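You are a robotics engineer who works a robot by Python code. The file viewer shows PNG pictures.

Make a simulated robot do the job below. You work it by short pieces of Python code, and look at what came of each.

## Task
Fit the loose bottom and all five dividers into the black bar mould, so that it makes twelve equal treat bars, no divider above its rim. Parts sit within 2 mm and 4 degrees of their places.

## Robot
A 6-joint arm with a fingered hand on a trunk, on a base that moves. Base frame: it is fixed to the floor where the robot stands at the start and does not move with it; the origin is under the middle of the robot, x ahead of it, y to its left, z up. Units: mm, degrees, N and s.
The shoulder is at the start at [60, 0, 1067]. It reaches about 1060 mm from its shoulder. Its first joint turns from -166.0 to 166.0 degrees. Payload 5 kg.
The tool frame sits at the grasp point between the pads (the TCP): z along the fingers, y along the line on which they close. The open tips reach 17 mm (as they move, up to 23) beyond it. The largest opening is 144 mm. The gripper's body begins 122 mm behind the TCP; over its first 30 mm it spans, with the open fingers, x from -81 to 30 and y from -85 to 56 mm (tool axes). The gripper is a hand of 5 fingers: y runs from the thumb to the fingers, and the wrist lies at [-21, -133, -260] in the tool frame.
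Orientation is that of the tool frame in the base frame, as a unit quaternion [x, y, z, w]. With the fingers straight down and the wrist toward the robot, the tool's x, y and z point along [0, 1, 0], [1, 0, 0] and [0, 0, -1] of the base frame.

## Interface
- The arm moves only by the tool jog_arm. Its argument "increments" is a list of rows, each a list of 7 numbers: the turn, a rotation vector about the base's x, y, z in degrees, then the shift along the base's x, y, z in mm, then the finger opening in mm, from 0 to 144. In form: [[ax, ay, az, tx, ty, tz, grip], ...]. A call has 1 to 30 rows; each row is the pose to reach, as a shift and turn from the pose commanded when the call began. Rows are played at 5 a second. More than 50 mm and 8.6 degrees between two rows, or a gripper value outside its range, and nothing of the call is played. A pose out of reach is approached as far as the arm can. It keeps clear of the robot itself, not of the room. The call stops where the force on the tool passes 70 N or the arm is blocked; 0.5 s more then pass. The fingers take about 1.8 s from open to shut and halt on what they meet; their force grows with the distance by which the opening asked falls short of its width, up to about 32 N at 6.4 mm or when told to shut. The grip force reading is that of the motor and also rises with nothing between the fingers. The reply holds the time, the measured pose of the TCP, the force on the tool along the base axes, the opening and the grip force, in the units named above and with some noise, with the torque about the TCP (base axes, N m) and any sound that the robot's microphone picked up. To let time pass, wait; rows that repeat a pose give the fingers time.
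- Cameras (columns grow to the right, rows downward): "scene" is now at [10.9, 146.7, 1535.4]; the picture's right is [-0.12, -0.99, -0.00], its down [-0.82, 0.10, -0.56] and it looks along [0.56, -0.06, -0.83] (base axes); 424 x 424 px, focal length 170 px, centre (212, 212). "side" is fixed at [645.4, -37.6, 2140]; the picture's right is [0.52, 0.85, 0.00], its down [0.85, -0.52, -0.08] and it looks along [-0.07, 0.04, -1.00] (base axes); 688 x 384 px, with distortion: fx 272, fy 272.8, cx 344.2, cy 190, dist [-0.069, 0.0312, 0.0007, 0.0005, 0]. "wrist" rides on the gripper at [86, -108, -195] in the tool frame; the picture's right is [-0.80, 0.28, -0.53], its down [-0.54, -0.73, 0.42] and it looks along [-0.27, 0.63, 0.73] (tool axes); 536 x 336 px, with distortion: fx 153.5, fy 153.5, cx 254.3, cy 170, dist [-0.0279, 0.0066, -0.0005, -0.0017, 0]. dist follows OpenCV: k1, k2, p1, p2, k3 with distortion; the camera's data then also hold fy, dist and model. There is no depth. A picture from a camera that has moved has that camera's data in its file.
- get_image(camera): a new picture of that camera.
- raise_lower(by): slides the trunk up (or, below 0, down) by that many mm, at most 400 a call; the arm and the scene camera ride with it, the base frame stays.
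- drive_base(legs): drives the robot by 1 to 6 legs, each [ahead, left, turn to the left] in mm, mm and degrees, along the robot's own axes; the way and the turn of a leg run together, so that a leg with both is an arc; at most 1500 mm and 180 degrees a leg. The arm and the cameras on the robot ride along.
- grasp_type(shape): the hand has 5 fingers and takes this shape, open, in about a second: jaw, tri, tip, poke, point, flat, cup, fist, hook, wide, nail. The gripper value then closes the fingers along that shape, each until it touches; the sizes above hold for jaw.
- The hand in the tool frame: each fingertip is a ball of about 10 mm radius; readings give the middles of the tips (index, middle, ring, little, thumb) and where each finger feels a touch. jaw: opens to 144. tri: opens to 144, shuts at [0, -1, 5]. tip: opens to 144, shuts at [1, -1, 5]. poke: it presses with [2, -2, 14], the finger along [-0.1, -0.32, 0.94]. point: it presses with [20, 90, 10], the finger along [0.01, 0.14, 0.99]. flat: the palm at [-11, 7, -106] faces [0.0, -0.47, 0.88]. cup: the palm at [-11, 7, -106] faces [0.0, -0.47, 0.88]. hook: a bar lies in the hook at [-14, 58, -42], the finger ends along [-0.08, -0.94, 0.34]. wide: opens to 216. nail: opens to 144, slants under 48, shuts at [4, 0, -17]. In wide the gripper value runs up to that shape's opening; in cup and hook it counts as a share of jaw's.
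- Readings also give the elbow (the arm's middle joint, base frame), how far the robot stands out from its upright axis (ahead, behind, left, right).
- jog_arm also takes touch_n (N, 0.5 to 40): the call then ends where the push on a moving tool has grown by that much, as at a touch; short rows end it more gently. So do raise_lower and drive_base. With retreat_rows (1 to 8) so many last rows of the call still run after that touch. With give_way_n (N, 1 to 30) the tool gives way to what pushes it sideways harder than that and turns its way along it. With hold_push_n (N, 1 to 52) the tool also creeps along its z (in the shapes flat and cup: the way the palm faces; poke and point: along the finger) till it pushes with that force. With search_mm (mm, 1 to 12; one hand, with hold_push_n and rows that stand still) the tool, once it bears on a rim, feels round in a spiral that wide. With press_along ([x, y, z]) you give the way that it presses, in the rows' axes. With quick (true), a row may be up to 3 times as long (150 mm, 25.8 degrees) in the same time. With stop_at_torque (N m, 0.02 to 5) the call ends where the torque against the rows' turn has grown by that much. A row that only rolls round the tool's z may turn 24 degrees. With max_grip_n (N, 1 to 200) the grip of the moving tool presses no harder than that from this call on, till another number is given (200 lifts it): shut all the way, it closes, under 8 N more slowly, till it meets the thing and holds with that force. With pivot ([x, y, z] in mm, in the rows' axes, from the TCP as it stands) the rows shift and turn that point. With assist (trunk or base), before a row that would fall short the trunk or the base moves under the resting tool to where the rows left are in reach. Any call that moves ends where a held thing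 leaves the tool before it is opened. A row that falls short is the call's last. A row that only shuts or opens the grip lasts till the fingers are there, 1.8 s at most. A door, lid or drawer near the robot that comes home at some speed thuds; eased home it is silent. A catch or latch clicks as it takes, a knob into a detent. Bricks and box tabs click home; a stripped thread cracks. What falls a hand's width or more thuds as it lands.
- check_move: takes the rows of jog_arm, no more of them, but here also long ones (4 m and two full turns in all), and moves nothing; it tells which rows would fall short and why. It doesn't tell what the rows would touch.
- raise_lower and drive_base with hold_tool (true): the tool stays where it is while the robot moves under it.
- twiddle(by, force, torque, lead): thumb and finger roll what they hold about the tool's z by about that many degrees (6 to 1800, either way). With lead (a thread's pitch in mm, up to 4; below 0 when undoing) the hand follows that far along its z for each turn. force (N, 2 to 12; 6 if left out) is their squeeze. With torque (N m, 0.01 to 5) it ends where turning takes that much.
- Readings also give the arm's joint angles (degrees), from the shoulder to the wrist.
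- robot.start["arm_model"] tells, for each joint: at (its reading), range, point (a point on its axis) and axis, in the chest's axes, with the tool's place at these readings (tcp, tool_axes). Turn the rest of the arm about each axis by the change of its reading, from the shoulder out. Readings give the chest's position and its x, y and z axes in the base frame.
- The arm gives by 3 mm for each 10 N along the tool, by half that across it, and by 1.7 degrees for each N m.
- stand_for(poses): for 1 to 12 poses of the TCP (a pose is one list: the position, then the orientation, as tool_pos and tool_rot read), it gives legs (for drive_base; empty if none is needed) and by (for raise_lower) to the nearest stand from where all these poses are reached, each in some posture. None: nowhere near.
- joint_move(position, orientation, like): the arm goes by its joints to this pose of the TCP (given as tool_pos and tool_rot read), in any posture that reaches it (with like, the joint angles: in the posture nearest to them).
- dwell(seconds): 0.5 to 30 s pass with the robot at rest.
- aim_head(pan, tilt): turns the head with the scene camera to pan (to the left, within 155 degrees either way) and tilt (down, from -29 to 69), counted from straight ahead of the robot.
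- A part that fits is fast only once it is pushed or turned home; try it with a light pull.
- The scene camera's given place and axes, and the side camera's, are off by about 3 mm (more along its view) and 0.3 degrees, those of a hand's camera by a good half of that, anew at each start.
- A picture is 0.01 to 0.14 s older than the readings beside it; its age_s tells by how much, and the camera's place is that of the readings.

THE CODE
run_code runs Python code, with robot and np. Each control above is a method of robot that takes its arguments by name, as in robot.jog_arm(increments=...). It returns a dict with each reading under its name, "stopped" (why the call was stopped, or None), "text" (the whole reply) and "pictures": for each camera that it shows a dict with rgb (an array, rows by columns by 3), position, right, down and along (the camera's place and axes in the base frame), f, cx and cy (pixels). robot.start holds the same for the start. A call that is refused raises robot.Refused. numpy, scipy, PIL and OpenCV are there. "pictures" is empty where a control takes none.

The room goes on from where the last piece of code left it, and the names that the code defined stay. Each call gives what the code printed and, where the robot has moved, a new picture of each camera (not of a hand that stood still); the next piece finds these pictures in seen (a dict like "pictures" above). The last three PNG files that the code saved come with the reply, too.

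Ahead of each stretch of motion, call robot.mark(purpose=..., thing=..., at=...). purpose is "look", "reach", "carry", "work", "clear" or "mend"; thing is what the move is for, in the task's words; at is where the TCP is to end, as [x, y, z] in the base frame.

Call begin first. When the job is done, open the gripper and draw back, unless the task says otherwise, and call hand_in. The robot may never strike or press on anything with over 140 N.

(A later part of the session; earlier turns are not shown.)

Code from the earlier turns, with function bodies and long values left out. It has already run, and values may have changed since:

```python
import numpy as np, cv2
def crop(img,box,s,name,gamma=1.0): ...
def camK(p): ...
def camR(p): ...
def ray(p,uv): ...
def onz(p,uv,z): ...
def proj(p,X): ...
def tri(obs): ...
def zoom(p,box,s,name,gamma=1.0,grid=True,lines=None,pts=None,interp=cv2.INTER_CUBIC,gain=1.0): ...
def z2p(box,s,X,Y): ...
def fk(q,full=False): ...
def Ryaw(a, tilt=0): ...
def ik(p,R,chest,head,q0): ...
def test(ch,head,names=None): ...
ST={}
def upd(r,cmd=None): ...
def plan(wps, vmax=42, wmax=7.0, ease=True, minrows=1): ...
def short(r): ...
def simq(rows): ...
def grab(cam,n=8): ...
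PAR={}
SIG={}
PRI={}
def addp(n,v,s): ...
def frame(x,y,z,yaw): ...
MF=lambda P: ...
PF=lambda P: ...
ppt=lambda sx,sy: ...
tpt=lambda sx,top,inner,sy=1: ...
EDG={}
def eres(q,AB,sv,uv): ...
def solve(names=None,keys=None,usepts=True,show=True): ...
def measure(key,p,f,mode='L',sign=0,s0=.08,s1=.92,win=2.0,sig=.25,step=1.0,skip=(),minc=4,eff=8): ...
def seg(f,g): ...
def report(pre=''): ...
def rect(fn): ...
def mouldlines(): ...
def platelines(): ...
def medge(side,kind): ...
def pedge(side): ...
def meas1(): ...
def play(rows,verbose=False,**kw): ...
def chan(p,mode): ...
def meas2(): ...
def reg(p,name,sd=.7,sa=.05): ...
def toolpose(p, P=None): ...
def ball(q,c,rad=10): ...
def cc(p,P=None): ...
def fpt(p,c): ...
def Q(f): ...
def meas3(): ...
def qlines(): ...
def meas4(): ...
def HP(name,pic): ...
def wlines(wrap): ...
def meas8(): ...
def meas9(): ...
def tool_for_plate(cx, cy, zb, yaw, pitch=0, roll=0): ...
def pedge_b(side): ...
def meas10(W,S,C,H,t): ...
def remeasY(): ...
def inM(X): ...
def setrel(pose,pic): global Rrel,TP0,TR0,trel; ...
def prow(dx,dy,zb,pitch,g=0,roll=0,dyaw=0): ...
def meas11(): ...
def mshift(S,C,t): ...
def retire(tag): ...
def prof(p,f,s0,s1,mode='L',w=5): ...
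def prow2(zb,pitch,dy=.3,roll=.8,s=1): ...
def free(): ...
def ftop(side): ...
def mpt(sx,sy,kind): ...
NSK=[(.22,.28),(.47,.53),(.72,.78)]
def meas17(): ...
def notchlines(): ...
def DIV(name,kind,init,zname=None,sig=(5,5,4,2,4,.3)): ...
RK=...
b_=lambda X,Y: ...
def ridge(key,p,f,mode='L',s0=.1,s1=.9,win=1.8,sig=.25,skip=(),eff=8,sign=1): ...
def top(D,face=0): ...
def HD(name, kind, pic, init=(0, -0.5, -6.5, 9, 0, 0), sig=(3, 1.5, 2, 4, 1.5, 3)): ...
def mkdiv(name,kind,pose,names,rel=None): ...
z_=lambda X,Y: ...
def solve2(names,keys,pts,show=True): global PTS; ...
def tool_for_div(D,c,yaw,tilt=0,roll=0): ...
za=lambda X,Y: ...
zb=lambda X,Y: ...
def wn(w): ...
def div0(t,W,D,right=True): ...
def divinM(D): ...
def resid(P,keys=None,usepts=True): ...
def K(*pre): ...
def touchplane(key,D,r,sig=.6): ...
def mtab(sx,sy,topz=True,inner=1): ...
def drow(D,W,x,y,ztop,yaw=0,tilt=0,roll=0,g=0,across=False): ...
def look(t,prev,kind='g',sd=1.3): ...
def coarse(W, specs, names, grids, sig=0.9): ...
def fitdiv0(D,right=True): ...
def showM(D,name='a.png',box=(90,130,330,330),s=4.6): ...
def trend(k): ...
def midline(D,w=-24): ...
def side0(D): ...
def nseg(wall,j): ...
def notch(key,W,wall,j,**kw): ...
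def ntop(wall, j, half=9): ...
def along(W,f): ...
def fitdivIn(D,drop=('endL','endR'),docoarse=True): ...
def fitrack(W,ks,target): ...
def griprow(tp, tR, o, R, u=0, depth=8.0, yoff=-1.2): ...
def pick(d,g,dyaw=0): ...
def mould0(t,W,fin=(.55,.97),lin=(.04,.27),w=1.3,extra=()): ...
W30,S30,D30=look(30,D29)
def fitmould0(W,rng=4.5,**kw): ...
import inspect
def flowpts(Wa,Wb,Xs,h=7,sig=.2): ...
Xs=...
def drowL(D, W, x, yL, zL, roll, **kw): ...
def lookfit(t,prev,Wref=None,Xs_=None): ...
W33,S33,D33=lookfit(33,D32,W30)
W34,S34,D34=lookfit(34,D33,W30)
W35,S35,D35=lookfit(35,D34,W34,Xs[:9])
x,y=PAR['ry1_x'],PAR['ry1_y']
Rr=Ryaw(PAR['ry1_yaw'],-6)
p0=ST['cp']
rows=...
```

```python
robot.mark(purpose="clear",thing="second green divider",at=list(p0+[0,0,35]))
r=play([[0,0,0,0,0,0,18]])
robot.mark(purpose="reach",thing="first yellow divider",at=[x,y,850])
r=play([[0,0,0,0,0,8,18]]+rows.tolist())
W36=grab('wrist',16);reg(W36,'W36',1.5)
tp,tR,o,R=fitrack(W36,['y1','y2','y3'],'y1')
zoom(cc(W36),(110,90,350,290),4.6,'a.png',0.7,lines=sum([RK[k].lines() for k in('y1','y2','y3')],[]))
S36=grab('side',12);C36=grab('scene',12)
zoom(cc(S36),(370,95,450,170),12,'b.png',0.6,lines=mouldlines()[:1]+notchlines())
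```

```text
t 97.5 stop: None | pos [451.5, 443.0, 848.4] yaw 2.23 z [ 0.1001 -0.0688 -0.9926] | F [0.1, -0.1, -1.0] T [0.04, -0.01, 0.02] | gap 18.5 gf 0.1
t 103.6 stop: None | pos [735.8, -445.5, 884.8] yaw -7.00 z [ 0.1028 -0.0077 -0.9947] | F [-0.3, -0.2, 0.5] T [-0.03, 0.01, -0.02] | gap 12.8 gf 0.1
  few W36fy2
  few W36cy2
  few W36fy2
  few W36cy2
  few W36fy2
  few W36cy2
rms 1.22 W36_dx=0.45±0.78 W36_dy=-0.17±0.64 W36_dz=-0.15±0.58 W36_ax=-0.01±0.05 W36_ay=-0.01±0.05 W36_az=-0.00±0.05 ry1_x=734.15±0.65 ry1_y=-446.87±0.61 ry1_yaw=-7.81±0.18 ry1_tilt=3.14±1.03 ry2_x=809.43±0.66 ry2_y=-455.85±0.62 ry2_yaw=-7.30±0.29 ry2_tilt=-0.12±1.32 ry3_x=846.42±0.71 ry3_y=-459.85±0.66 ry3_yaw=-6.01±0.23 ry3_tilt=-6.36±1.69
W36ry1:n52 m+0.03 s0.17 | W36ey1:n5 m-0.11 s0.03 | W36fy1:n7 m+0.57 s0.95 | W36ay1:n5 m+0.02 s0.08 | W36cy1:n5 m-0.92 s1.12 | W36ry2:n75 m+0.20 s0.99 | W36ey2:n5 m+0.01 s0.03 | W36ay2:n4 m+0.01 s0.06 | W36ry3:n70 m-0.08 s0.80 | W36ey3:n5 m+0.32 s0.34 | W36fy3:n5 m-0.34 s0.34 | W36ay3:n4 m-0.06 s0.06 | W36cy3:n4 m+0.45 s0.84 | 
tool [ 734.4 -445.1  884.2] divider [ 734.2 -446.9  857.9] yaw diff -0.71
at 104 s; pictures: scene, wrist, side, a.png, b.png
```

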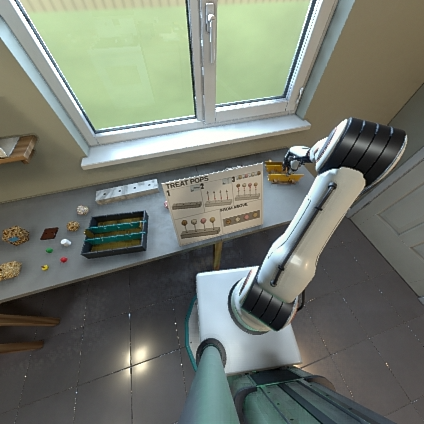

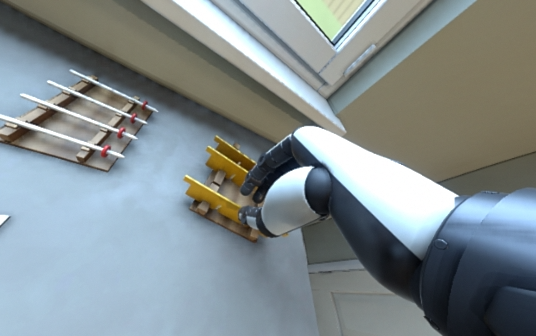

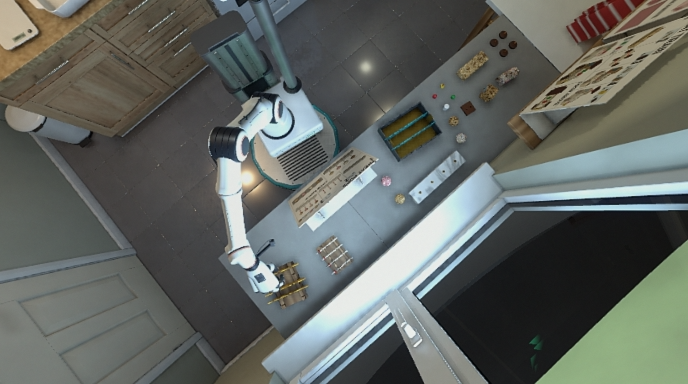

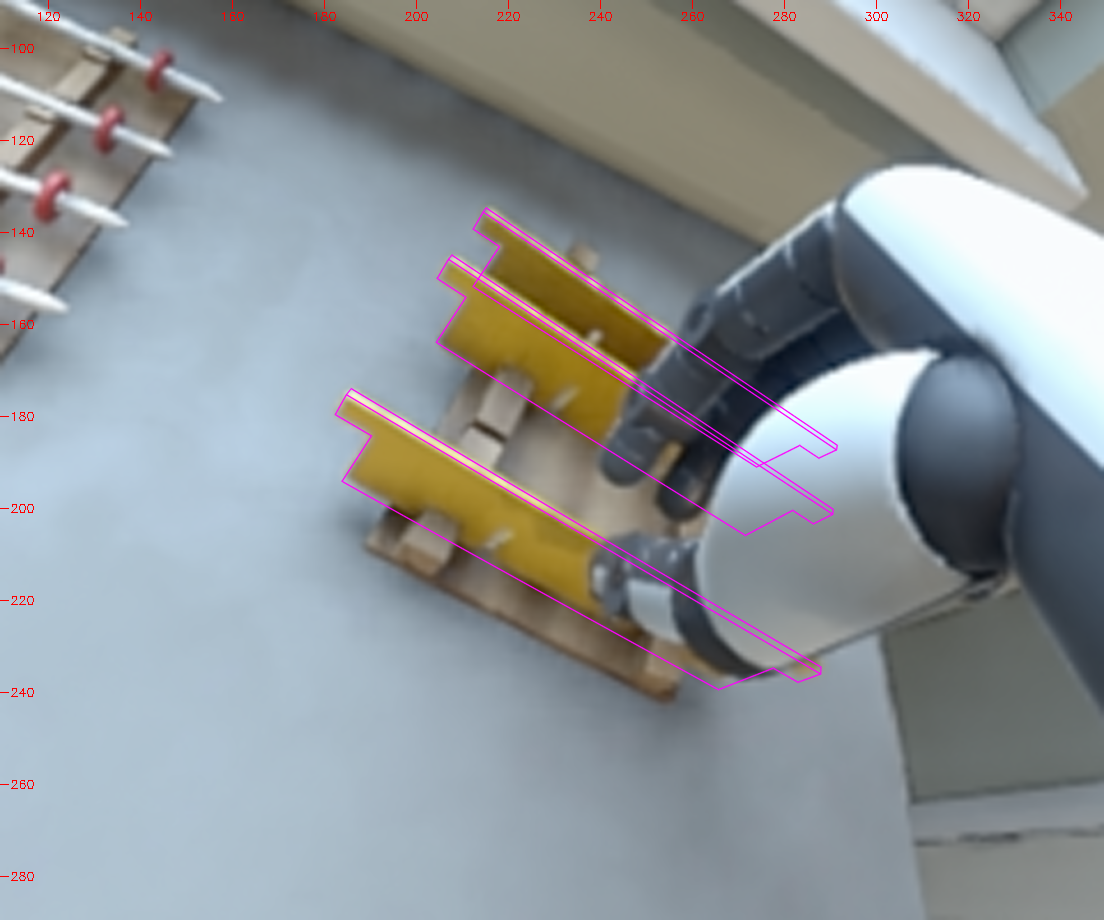

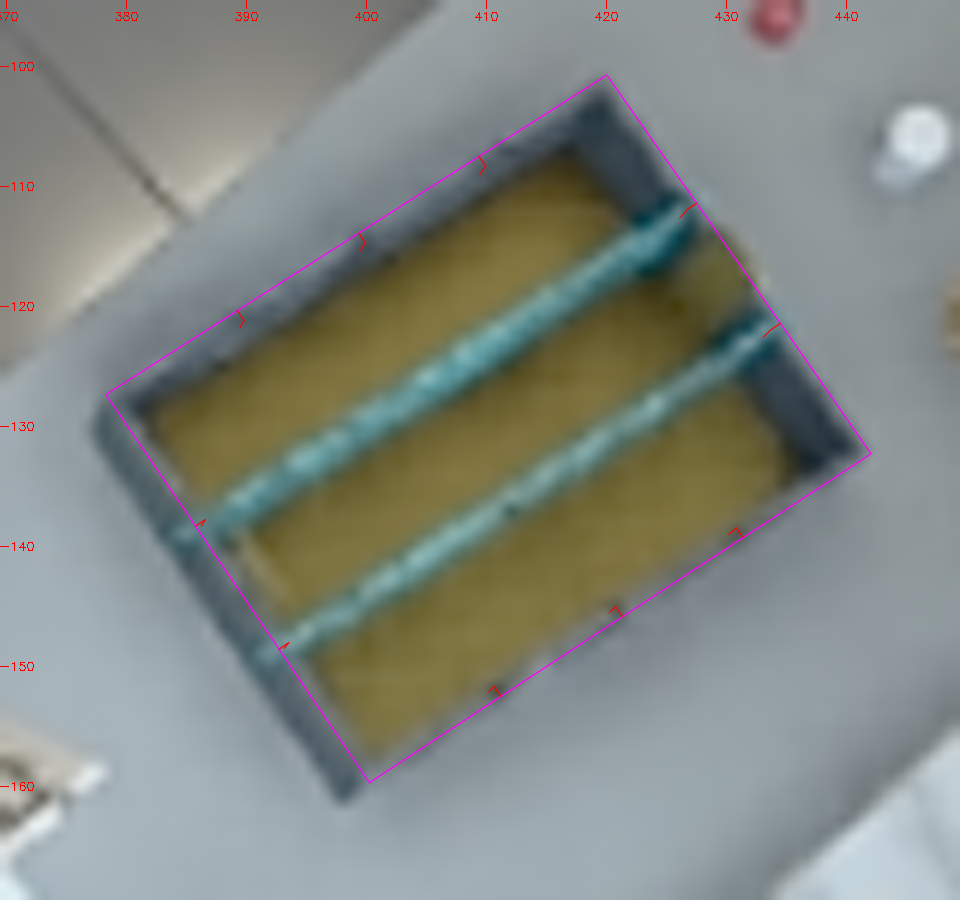

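```python
RK0={'y1':[733.52,-446.68,-7.1,0.29],'y2':[809.37,-455.38,-6.77,-0.78],'y3':[847.43,-460.66,-7.17,1.84]}
for k,v in RK0.items():
    for a,b in zip(('x','y','yaw','tilt'),v): PAR[f'r{k}_{a}']=b
def slotseg(D,e): return seg(D(e,'slot'),D(e,'slotend'))
def fitrack2(W,vis,target):
    w=W['id'];SIG[w+'_dz']=.7
    for k in K(w): EDG.pop(k,None)
    for k in vis:
        for a in('x','y','yaw'): PRI[f'r{k}_{a}']=PAR[f'r{k}_{a}'];SIG[f'r{k}_{a}']=1.0 if a!='yaw' else .4
    nm=wn(w)+[f'r{k}_{a}' for k in vis for a in('x','y','yaw','tilt')]
    for it in range(3):
        for k,(s1,end) in vis.items():
            D=RK[k]
            ridge(f'{w}r{k}',W,top(D),'L',s0=.03,s1=s1,win=2.5)
            measure(f'{w}a{k}',W,seg(D(1,'tipb'),D(1,'inner')),'B',s0=.2,s1=.8,eff=3,win=2)
            measure(f'{w}t{k}',W,seg(D(1,'tip'),D(1,'tipb')),'B',s0=.3,s1=.8,eff=2,win=2,step=.7)
            if end:
                measure(f'{w}e{k}',W,seg(D(1,'inner'),D(1,'bot')),'B',s0=.25,s1=.75,eff=3,win=2)
                measure(f'{w}b{k}',W,seg(D(1,'bot'),D(-1,'bot')),'B',s0=.015,s1=.08,eff=3,win=2)
        solve2(nm,K(w),[],show=it==2)
    report(w)
    tp,tR=toolpose(W);o,R=RK[target].pose(PAR)
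    print('tool',tp.round(1),'divider',o.round(1),'yaw diff',round(PAR[f'r{target}_yaw']-np.degrees(np.arctan2(tR[1,1],tR[0,1])),2))
    return tp,tR,o,R
tp,tR,o,R=fitrack2(W36,{'y1':(.46,1),'y2':(.42,1),'y3':(.42,0)},'y1')
d=griprow(tp,tR,o,R,0,8);print(d.round(1))
zoom(cc(W36),(175,150,300,250),9,'a.png',0.7,lines=RK['y1'].lines()+[np.array(slotseg(RK['y1'],1)(PAR))])
zoom(cc(W36),(175,150,300,250),9,'b.png',0.7)
```

```text
rms 0.3 W36_dx=-0.24±0.88 W36_dy=0.26±0.61 W36_dz=0.35±0.69 W36_ax=-0.01±0.05 W36_ay=-0.01±0.05 W36_az=0.00±0.05 ry1_x=734.51±0.75 ry1_y=-446.51±0.58 ry1_yaw=-7.11±0.23 ry1_tilt=0.95±0.40 ry2_x=809.92±0.77 ry2_y=-455.83±0.59 ry2_yaw=-6.99±0.31 ry2_tilt=1.30±0.56 ry3_x=845.22±0.90 ry3_y=-460.51±0.61 ry3_yaw=-7.10±0.32 ry3_tilt=-0.62±1.39
W36ry1:n56 m-0.00 s0.07 | W36ay1:n5 m-0.01 s0.06 | W36ty1:n3 m+0.14 s0.09 | W36ey1:n5 m-0.13 s0.06 | W36by1:n6 m-0.04 s0.09 | W36ry2:n42 m-0.00 s0.06 | W36ay2:n4 m+0.02 s0.06 | W36ty2:n3 m+0.21 s0.04 | W36ey2:n6 m-0.11 s0.04 | W36by2:n5 m-0.07 s0.09 | W36ry3:n39 m-0.11 s0.09 | W36ay3:n4 m+0.02 s0.17 | W36ty3:n3 m-0.01 s0.14 | 
tool [ 733.7 -444.7  884.7] divider [ 734.5 -446.5  857.9] yaw diff -0.01
[  1.4  -1.9 -34.7]
Traceback (most recent call last):
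  File "code96", line 28, in <module>
    zoom(cc(W36),(175,150,300,250),9,'a.png',0.7,lines=RK['y1'].lines()+[np.array(slotseg(RK['y1'],1)(PAR))])
                                                                                  ~~~~~~~~~~~~~~~~~~~^^^^^
  File "code14", line 27, in <lambda>
    def seg(f,g): return lambda P:(f(P),g(P))
                                        ~^^^
  File "code51", line 11, in f
    u,w={'tip':(L+P['earL'],0),'tipb':(L+P['earL'],-P['eH']),'inner':(L,-P['eH']),'bot':(L,-P['dH']),'slot':(P['ny'] if kind=='g' else P['nx'],0 if kind=='g' else -P['dH'])}[which]
        ~~~~~~~~~~~~~~~~~~~~~~~~~~~~~~~~~~~~~~~~~~~~~~~~~~~~~~~~~~~~~~~~~~~~~~~~~~~~~~~~~~~~~~~~~~~~~~~~~~~~~~~~~~~~~~~~~~~~~~~~~~~~~~~~~~~~~~~~~~~~~~~~~~~~~~~~~~~~~~~~~~~~~^^^^^^^
KeyError: 'slotend'
at 104 s; pictures: none, as the robot has not moved
```

```python
robot.mark(purpose="reach",thing="first yellow divider",at=list((ST['cp']+d).round(1)))
r=pick(d,14)
if r['stopped'] is None:
    r=play([[0,0,0,0,0,0,0]],max_grip_n=14,verbose=True)
W37=grab('wrist',16);reg(W37,'W37',1.5)
zoom(cc(W37),(160,120,330,260),6.5,'a.png',0.7,lines=RK['y1'].lines())
```

```text
t 106.3 stop: None | pos [733.9, -447.3, 850.6] yaw -6.99 z [ 0.1041 -0.0092 -0.9945] | F [0.3, -0.2, -0.1] T [0.0, 0.0, 0.02] | gap 12.8 gf 0.1
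: [[12.8, 17.6, 7.0], [-12.7, 17.3, 6.3], [-34.8, -9.9, -79.6], [-51.1, -11.7, -88.2], [0.2, -18.7, 5.5]]

clock: 107.4
tool_pos: [733.9, -447.2, 850.1]
tool_rot: [0.748, 0.662, 0.035, 0.038]
ft_force: [0.7, -0.2, -0.6]
mean force: [0.18, -0.02, 0.38]
torque: [-0.02, -0.02, 0.01]
finger_gap: 1.3
gripper_force: 13.8
shape: tri
fingertips: [[12.0, 9.1, 4.8], [-11.7, 9.5, 5.0], [-35.5, -10.3, -81.5], [-51.0, -12.3, -90.7], [-0.3, -10.4, 3.7]]
touch: [[11.4, 1.8, 4.6], [-12.0, 0.8, 4.5], -, -, [-0.3, -2.9, 4.1]]
joint angles: [38.4, 35.3, 0.0, 95.1, 56.3, 27.2, -91.8]
elbow: [304.1, -241.4, 1332.9]
joints allow a turn about the tool's z of: [10.0, -90.0]
trunk travel left (down, up): [-476.0, 114.0]
robot x, y, heading: [59.9, -92.4, 0.2]
stands out: [734.0, 319.0, 319.0, 446.0]
chest position: [61.8, -95.0, 1067.0]
chest axes: [[1.0, 0.0031, -0.0012], [-0.0031, 1.0, 0.0007], [0.0012, -0.0007, 1.0]]
head pan, tilt: [-6.6, 55.8]
at 107 s; pictures: scene, wrist, side, a.png
```

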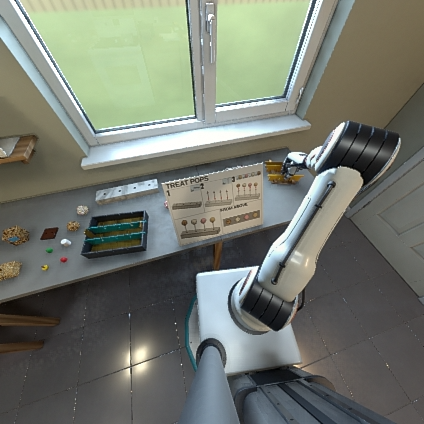

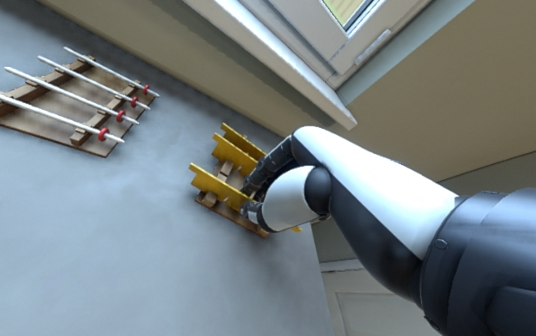

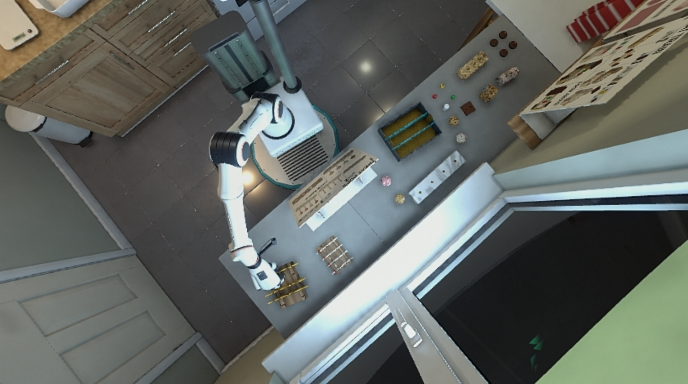

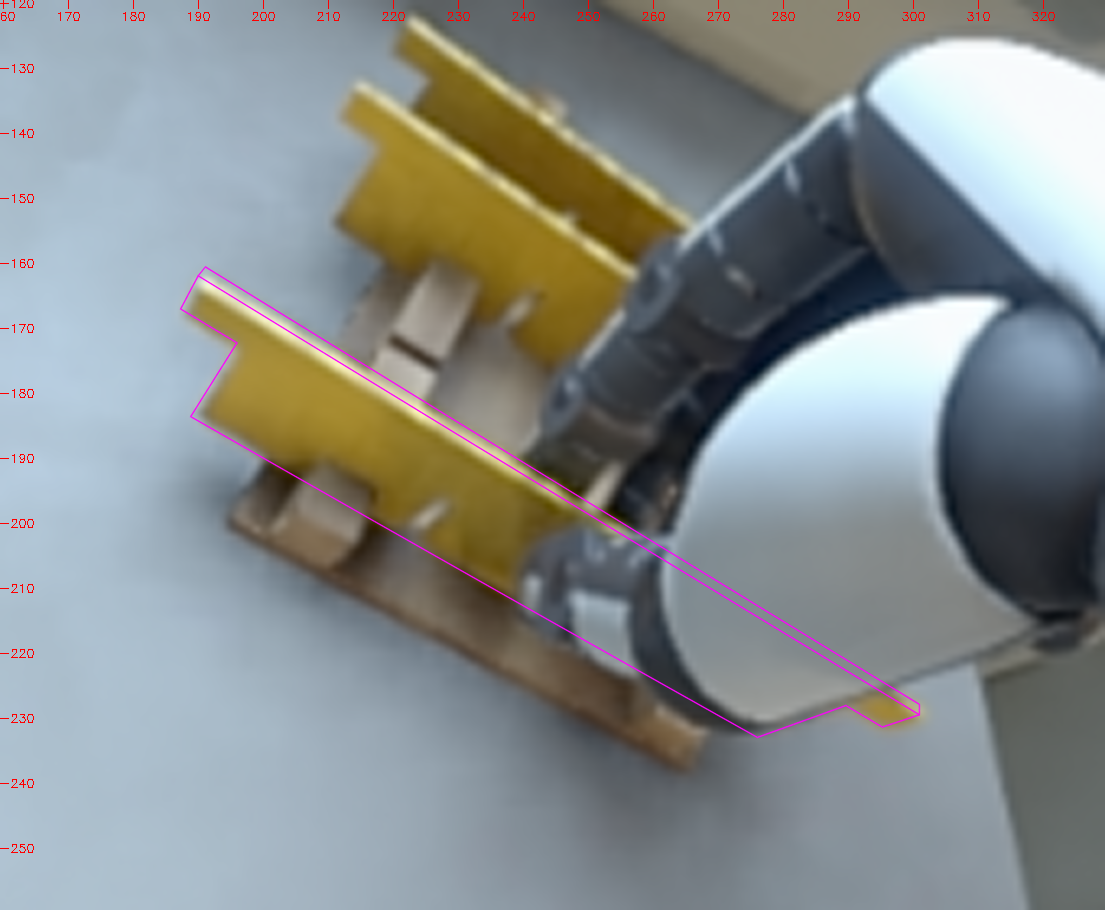

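```python
def divY(t,W,D,mode='B',top1=.42,far=True,bot=(.03,.4),skipb=((.27,.40),),end=True,topmode='L'):
    for k in K(t):
        if k in EDG: EDG.pop(k)
    ridge(t+'top',W,top(D),topmode,s0=.03,s1=top1,sig=.2)
    if bot: measure(t+'bot',W,seg(D(1,'bot'),D(-1,'bot')),mode,s0=bot[0],s1=bot[1],skip=skipb,sig=.25)
    if end: measure(t+'endL',W,seg(D(1,'inner'),D(1,'bot')),mode,s0=.15,s1=.85,sig=.25,eff=4)
    measure(t+'earL',W,seg(D(1,'tipb'),D(1,'inner')),mode,s0=.2,s1=.8,sig=.25,eff=3)
    measure(t+'tipL',W,seg(D(1,'tip'),D(1,'tipb')),mode,s0=.3,s1=.8,sig=.3,eff=2,step=.7)
    if far:
        measure(t+'earR',W,seg(D(-1,'tipb'),D(-1,'inner')),mode,s0=.15,s1=.65,sig=.3,eff=2,step=.7)
        measure(t+'tipR',W,seg(D(-1,'tip'),D(-1,'tipb')),mode,s0=.25,s1=.8,sig=.3,eff=2,step=.7)
D37=HD('d37','y',W37,init=(0,-1,-8,6,0,0),sig=(3,1.5,2,3,1.0,1.5));D37.pic=W37;D37.r=ST['r']
touchplane('W37dtouch',D37,D37.r)
for i in range(3):
    divY('W37d',W37,D37,bot=(.02,.08),skipb=());solve2(D37.names,K('W37d'),[],show=i==2)
report('W37d')
zoom(cc(W37),(180,150,310,245),8.5,'a.png',0.7,lines=D37.lines()+[np.array(slotseg(D37,1)(PAR))])
pe,Re=tool_for_div(D37,MF(PAR)([0,0,116]),PAR['myaw']+90);print(pe.round(1),Re.round(3))
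p0=ST['cp']
rows=plan([(p0+[0,0,62],ST['cR'],0),((725,-395,1050),Ryaw(8,-6),0),((680,-190,1148),Ryaw(33,-6),0),((590,140,1152),Ryaw(63,-6),0),((505,360,1100),Ryaw(84,-6),0),(pe+[2,-8,60],Re,0),(pe,Re,0)],vmax=47)
print(len(rows));print(robot.check_move(increments=rows.round(3).tolist())['text'])
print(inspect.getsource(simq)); print(np.round(simq(rows)))
```

```text
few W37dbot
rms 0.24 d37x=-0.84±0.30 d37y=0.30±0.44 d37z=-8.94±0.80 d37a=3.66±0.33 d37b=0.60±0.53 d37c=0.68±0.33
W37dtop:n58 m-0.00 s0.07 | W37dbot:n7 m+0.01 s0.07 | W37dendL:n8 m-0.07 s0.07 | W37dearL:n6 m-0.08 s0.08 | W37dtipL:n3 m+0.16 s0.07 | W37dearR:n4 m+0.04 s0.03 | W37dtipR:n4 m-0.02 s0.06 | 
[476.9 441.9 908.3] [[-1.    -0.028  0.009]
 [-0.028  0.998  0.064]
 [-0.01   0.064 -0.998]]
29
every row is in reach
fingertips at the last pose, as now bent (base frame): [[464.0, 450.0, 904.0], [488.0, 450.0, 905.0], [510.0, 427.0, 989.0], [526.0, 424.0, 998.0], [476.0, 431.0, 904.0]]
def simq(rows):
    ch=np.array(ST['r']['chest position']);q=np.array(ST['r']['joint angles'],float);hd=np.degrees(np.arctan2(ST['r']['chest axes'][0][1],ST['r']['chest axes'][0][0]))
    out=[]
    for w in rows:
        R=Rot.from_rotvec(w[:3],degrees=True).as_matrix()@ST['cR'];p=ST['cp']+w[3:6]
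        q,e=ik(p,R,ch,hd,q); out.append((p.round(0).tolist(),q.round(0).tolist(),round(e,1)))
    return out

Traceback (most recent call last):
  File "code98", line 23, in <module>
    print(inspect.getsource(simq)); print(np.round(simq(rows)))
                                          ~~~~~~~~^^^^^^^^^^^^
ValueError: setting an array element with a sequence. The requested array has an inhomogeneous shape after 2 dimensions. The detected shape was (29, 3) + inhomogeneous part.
at 107 s; pictures: scene, wrist, side, a.png
```

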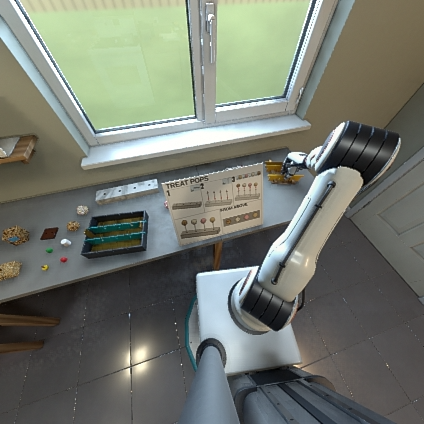

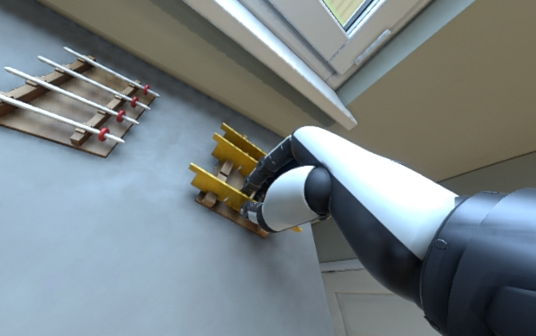

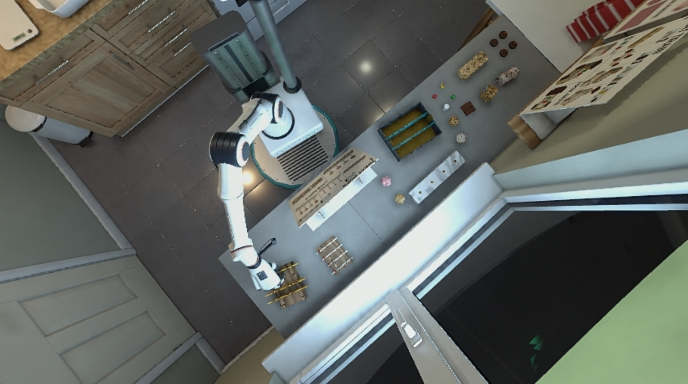

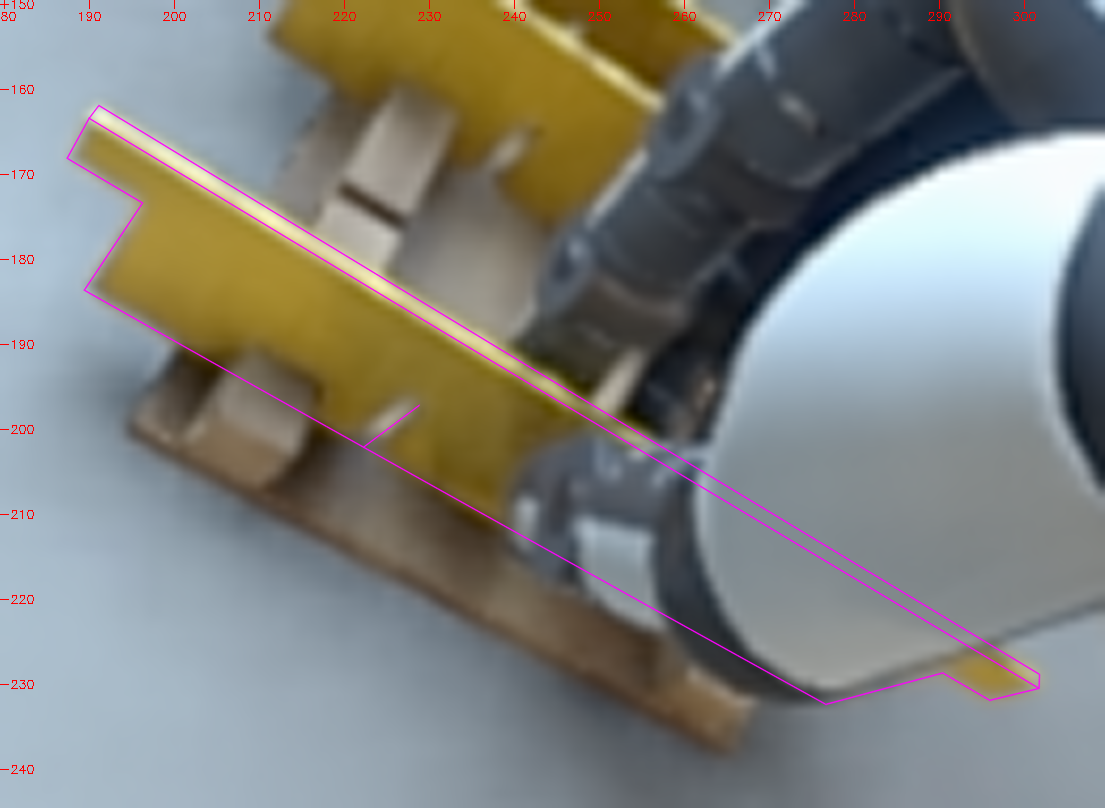

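```python
for a in simq(rows): print(a)
```

```text
([734.0, -447.0, 873.0], [38.0, 33.0, 0.0, 95.0, 51.0, 28.0, -87.0], np.float64(0.0))
([734.0, -447.0, 912.0], [38.0, 30.0, 0.0, 94.0, 43.0, 31.0, -80.0], np.float64(0.0))
([733.0, -441.0, 957.0], [38.0, 27.0, 0.0, 92.0, 36.0, 37.0, -76.0], np.float64(0.0))
([730.0, -425.0, 1000.0], [38.0, 24.0, 0.0, 90.0, 31.0, 45.0, -78.0], np.float64(0.0))
([726.0, -403.0, 1039.0], [38.0, 22.0, 0.0, 88.0, 28.0, 53.0, -81.0], np.float64(0.0))
([721.0, -372.0, 1073.0], [37.0, 19.0, 0.0, 87.0, 25.0, 60.0, -85.0], np.float64(0.0))
([713.0, -336.0, 1099.0], [35.0, 16.0, 0.0, 87.0, 23.0, 64.0, -87.0], np.float64(0.0))
([704.0, -296.0, 1120.0], [33.0, 12.0, 0.0, 89.0, 22.0, 68.0, -89.0], np.float64(0.0))
([695.0, -254.0, 1136.0], [30.0, 9.0, 0.0, 90.0, 21.0, 71.0, -90.0], np.float64(0.0))
([685.0, -211.0, 1146.0], [27.0, 6.0, 0.0, 93.0, 21.0, 72.0, -91.0], np.float64(0.0))
([674.0, -167.0, 1149.0], [23.0, 3.0, 0.0, 95.0, 21.0, 73.0, -92.0], np.float64(0.0))
([663.0, -122.0, 1150.0], [19.0, 1.0, 0.0, 98.0, 21.0, 73.0, -93.0], np.float64(0.0))
([652.0, -78.0, 1150.0], [15.0, -1.0, 0.0, 100.0, 21.0, 73.0, -92.0], np.float64(0.0))
([641.0, -34.0, 1151.0], [10.0, -3.0, 0.0, 102.0, 21.0, 72.0, -91.0], np.float64(0.0))
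([629.0, 10.0, 1151.0], [5.0, -4.0, 0.0, 103.0, 21.0, 71.0, -90.0], np.float64(0.0))
([616.0, 54.0, 1152.0], [-0.0, -5.0, 0.0, 104.0, 21.0, 70.0, -88.0], np.float64(0.0))
([603.0, 98.0, 1152.0], [-6.0, -5.0, 0.0, 104.0, 21.0, 69.0, -87.0], np.float64(0.0))
([590.0, 141.0, 1152.0], [-11.0, -4.0, 0.0, 104.0, 21.0, 68.0, -85.0], np.float64(0.0))
([574.0, 185.0, 1150.0], [-17.0, -4.0, 0.0, 103.0, 21.0, 67.0, -84.0], np.float64(0.0))
([558.0, 227.0, 1144.0], [-22.0, -2.0, 0.0, 102.0, 21.0, 65.0, -83.0], np.float64(0.0))
([542.0, 268.0, 1135.0], [-27.0, -0.0, 0.0, 101.0, 22.0, 63.0, -82.0], np.float64(0.0))
([525.0, 309.0, 1123.0], [-31.0, 2.0, 0.0, 100.0, 23.0, 61.0, -82.0], np.float64(0.0))
([509.0, 349.0, 1106.0], [-36.0, 6.0, 0.0, 99.0, 24.0, 59.0, -82.0], np.float64(0.0))
([497.0, 383.0, 1079.0], [-39.0, 9.0, 0.0, 98.0, 26.0, 57.0, -84.0], np.float64(0.0))
([488.0, 407.0, 1041.0], [-42.0, 13.0, 0.0, 98.0, 28.0, 54.0, -86.0], np.float64(0.0))
([482.0, 425.0, 1000.0], [-44.0, 18.0, 0.0, 98.0, 31.0, 50.0, -88.0], np.float64(0.0))
([478.0, 436.0, 956.0], [-45.0, 21.0, 0.0, 99.0, 36.0, 45.0, -91.0], np.float64(0.0))
([477.0, 441.0, 924.0], [-45.0, 24.0, 0.0, 100.0, 41.0, 42.0, -95.0], np.float64(0.0))
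([477.0, 442.0, 908.0], [-45.0, 25.0, 0.0, 101.0, 43.0, 41.0, -97.0], np.float64(0.0))
at 107 s; pictures: none, as the robot has not moved
```

```python
robot.mark(purpose="carry",thing="first yellow divider",at=list((pe-[0,0,59]).round(1)))
r=play([[0,0,0,0,0,7,0]]+rows.tolist(),verbose=True)
W38,S38,D38=look(38,D37,'y',2.0);C38=grab('scene',8)
zoom(cc(W38),(90,90,350,320),4.2,'a.png',0.6,lines=D38.lines()+mouldlines()[:2]+notchlines())
zoom(cc(S38),(340,85,450,185),9,'b.png',0.6,lines=D38.lines()[1:])
zoom(cc(C38),(60,160,200,280),7,'c.png',0.6,lines=D38.lines()[1:])
```

```text
clock: 114.6
tool_pos: [476.6, 440.5, 910.8]
tool_rot: [-0.012, 0.999, 0.032, 0.003]
ft_force: [0.0, -0.4, -0.8]
torque: [0.01, -0.01, 0.01]
finger_gap: 0.0
gripper_force: 13.3
shape: tri
fingertips: [[12.4, 8.6, 6.4], [-13.0, 9.4, 4.6], [-36.5, -6.2, -93.1], [-53.1, -7.7, -100.3], [-0.3, -10.4, 3.7]]
touch: [[11.9, 2.0, 4.9], [-13.6, 2.7, 4.2], -, -, [0.1, -1.0, 3.9]]
joint angles: [-45.1, 24.8, 0.0, 100.9, 42.4, 41.3, -96.4]
elbow: [248.9, 38.3, 1369.9]
joints allow a turn about the tool's z of: [20.0, -80.0]
trunk travel left (down, up): [-476.0, 114.0]
robot x, y, heading: [59.9, -92.4, 0.2]
stands out: [506.0, 319.0, 599.0, 319.0]
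chest position: [61.2, -92.7, 1066.0]
chest axes: [[1.0, 0.0031, -0.0007], [-0.0031, 1.0, -0.0017], [0.0007, 0.0017, 1.0]]
head pan, tilt: [-6.6, 55.8]
at 115 s; pictures: scene, wrist, side, a.png, b.png, c.png
```

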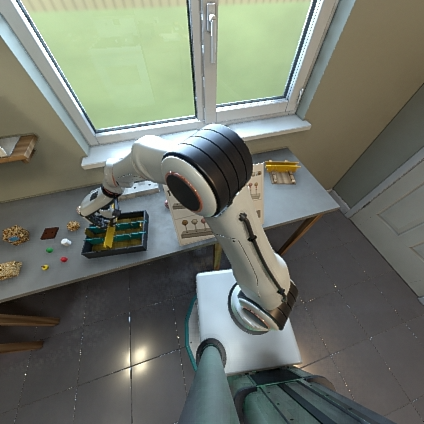

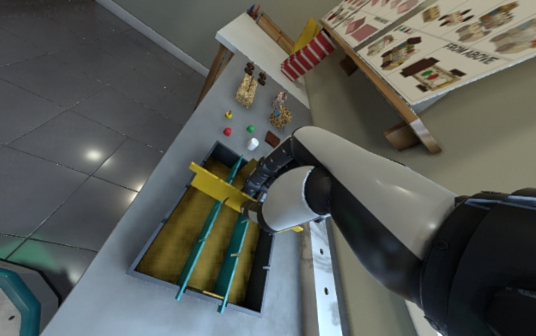

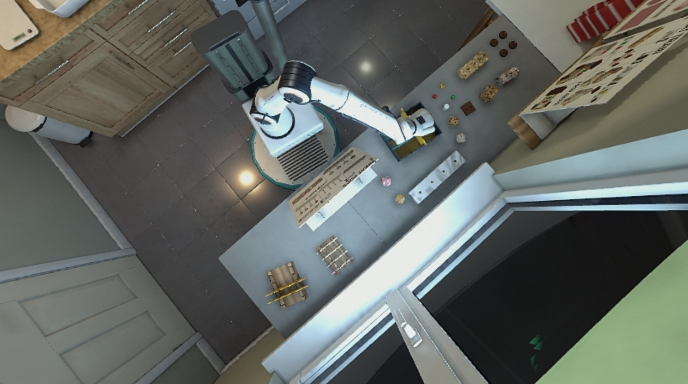

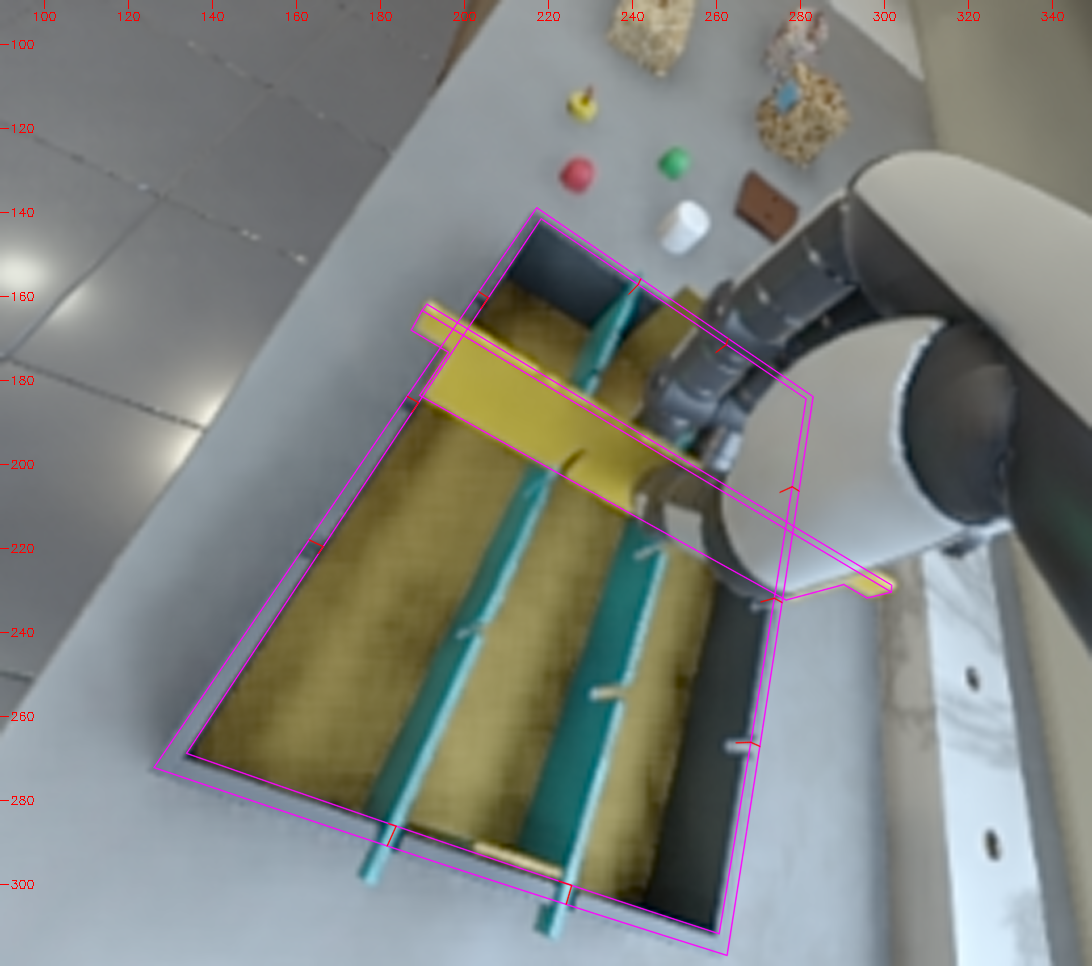

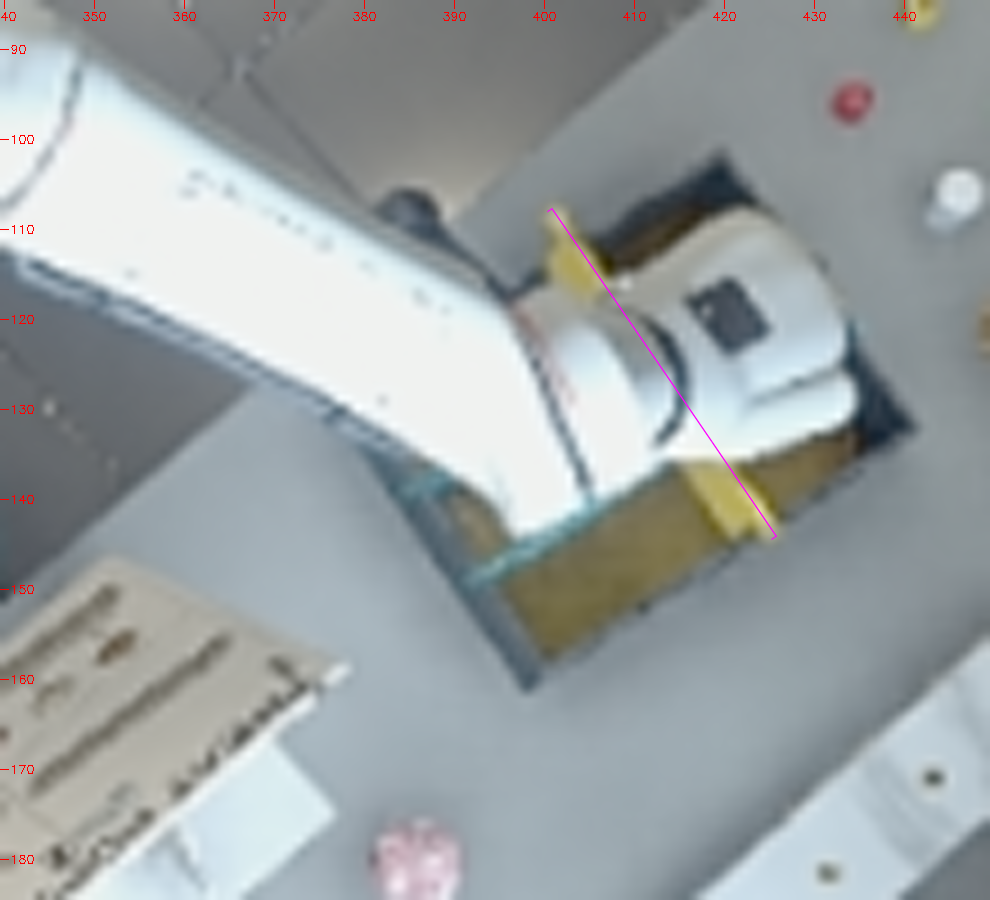

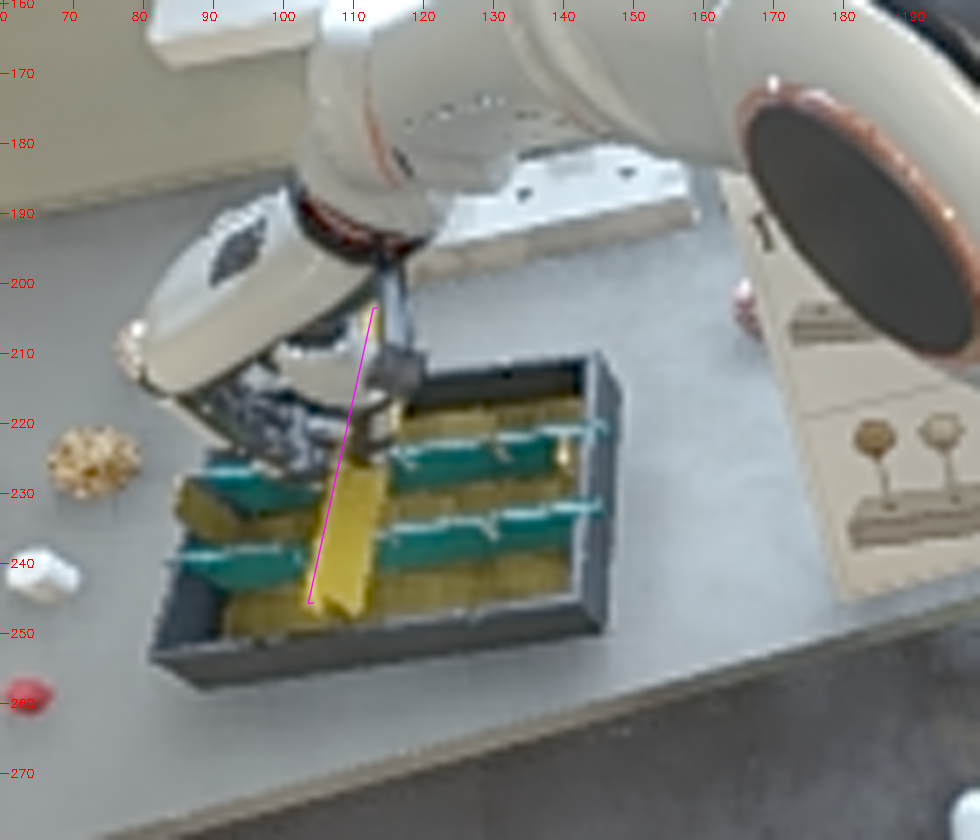

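```python
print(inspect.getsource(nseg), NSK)
LSK=[(.22,.28),(.47,.53),(.72,.78)]
SSK=[(.28,.72)]
def mould90(t,W,w=1.5,nin=(.03,.46),fin=(.03,.46),nin2=(.8,.97),lin=(.04,.28)):
    for k in K(t): EDG.pop(k,None)
    measure(t+'Fin',W,medge('F','in'),sign=1,s0=fin[0],s1=fin[1],skip=LSK,win=w,sig=.2)
    measure(t+'Rin',W,medge('R','in'),sign=1,s0=.04,s1=.96,skip=[(.28,.76)],win=w,sig=.25)
    measure(t+'Rtop',W,medge('R','top'),sign=1,s0=.04,s1=.96,skip=[(.28,.38),(.58,.72)],win=w,sig=.3,minc=1.5)
    measure(t+'Nin',W,medge('N','in'),'B',sign=-1,s0=nin[0],s1=nin[1],skip=LSK,win=w,sig=.25)
    measure(t+'Ntop',W,medge('N','top'),sign=-1,s0=nin[0],s1=nin[1],skip=LSK,win=w,sig=.3,minc=1.5)
    if nin2: measure(t+'Nin2',W,medge('N','in'),'B',sign=-1,s0=nin2[0],s1=nin2[1],skip=LSK,win=w,sig=.3,eff=4)
    if lin: measure(t+'Lin',W,medge('L','in'),sign=-1,s0=lin[0],s1=lin[1],win=w,sig=.25,eff=5)
def fitmould90(W,rng=4.5,notches=(('F',-1),),**kw):
    w=W['id'];g=np.arange(-rng,rng+.1,1.5)
    sp=[(medge('N','in'),'B',-1,.03,.45),(medge('R','in'),'L',1,.03,.28),(medge('R','in'),'L',1,.78,.97),(medge('F','in'),'L',1,.03,.4),(medge('L','in'),'L',-1,.04,.27)]
    sc=coarse(W,sp,[w+'_dx',w+'_dy',w+'_dz'],[g,g,[-2,0,2]]);print('coarse',[round(PAR[w+'_d'+a],1) for a in 'xyz'])
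    for a in 'xy': SIG[w+'_d'+a]=3
    SIG[w+'_dz']=2
    for a in 'xyz': SIG[w+'_a'+a]=.2
    for i in range(3):
        mould90(w+'m',W,**kw)
        for wl,j in notches: notch(w+f'mn{wl}{j}',W,wl,j)
        solve2(wn(w),K(w+'m'),[],show=i==2)
    print('score',round(sc,2),end=' ');report(w+'m')
fitmould90(W38)
touchplane('W38dtouch',D38,D38.r)
for i in range(3):
    divY('W38d',W38,D38,mode='R',bot=(.03,.42),skipb=((.22,.40),));solve2(D38.names,K('W38d'),[],show=i==2)
report('W38d');divinM(D38)
zoom(cc(W38),(115,130,315,325),5.2,'a.png',0.6,lines=D38.lines()+mouldlines()[:2]+notchlines())
zoom(cc(W38),(175,150,245,215),14,'b.png',0.7,lines=D38.lines()+notchlines())
zoom(cc(W38),(255,205,315,255),14,'c.png',0.7,lines=D38.lines()+notchlines())
```

```text
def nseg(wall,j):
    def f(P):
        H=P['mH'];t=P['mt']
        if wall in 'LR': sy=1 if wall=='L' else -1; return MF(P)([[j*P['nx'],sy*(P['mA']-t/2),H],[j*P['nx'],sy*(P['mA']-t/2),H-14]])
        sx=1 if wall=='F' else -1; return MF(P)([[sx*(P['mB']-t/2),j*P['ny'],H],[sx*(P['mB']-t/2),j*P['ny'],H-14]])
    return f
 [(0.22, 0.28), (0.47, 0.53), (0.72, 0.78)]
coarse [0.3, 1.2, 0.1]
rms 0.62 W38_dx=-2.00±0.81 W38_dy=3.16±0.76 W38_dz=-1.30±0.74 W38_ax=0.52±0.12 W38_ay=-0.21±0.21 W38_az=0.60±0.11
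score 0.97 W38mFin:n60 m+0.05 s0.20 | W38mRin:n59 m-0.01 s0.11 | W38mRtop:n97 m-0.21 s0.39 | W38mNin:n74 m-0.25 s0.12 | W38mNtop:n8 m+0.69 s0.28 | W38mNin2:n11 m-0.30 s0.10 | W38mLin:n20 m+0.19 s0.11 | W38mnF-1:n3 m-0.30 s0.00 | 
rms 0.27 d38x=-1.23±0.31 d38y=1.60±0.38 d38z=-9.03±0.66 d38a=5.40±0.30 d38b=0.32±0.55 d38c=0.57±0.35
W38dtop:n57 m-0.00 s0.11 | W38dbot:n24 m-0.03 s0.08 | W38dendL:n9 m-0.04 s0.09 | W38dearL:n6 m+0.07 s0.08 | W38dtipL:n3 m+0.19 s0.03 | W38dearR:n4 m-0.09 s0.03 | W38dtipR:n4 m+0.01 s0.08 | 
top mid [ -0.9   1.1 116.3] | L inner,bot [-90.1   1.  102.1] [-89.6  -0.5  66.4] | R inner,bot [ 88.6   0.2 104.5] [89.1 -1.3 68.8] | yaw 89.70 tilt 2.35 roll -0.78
at 115 s; pictures: a.png, b.png, c.png
```

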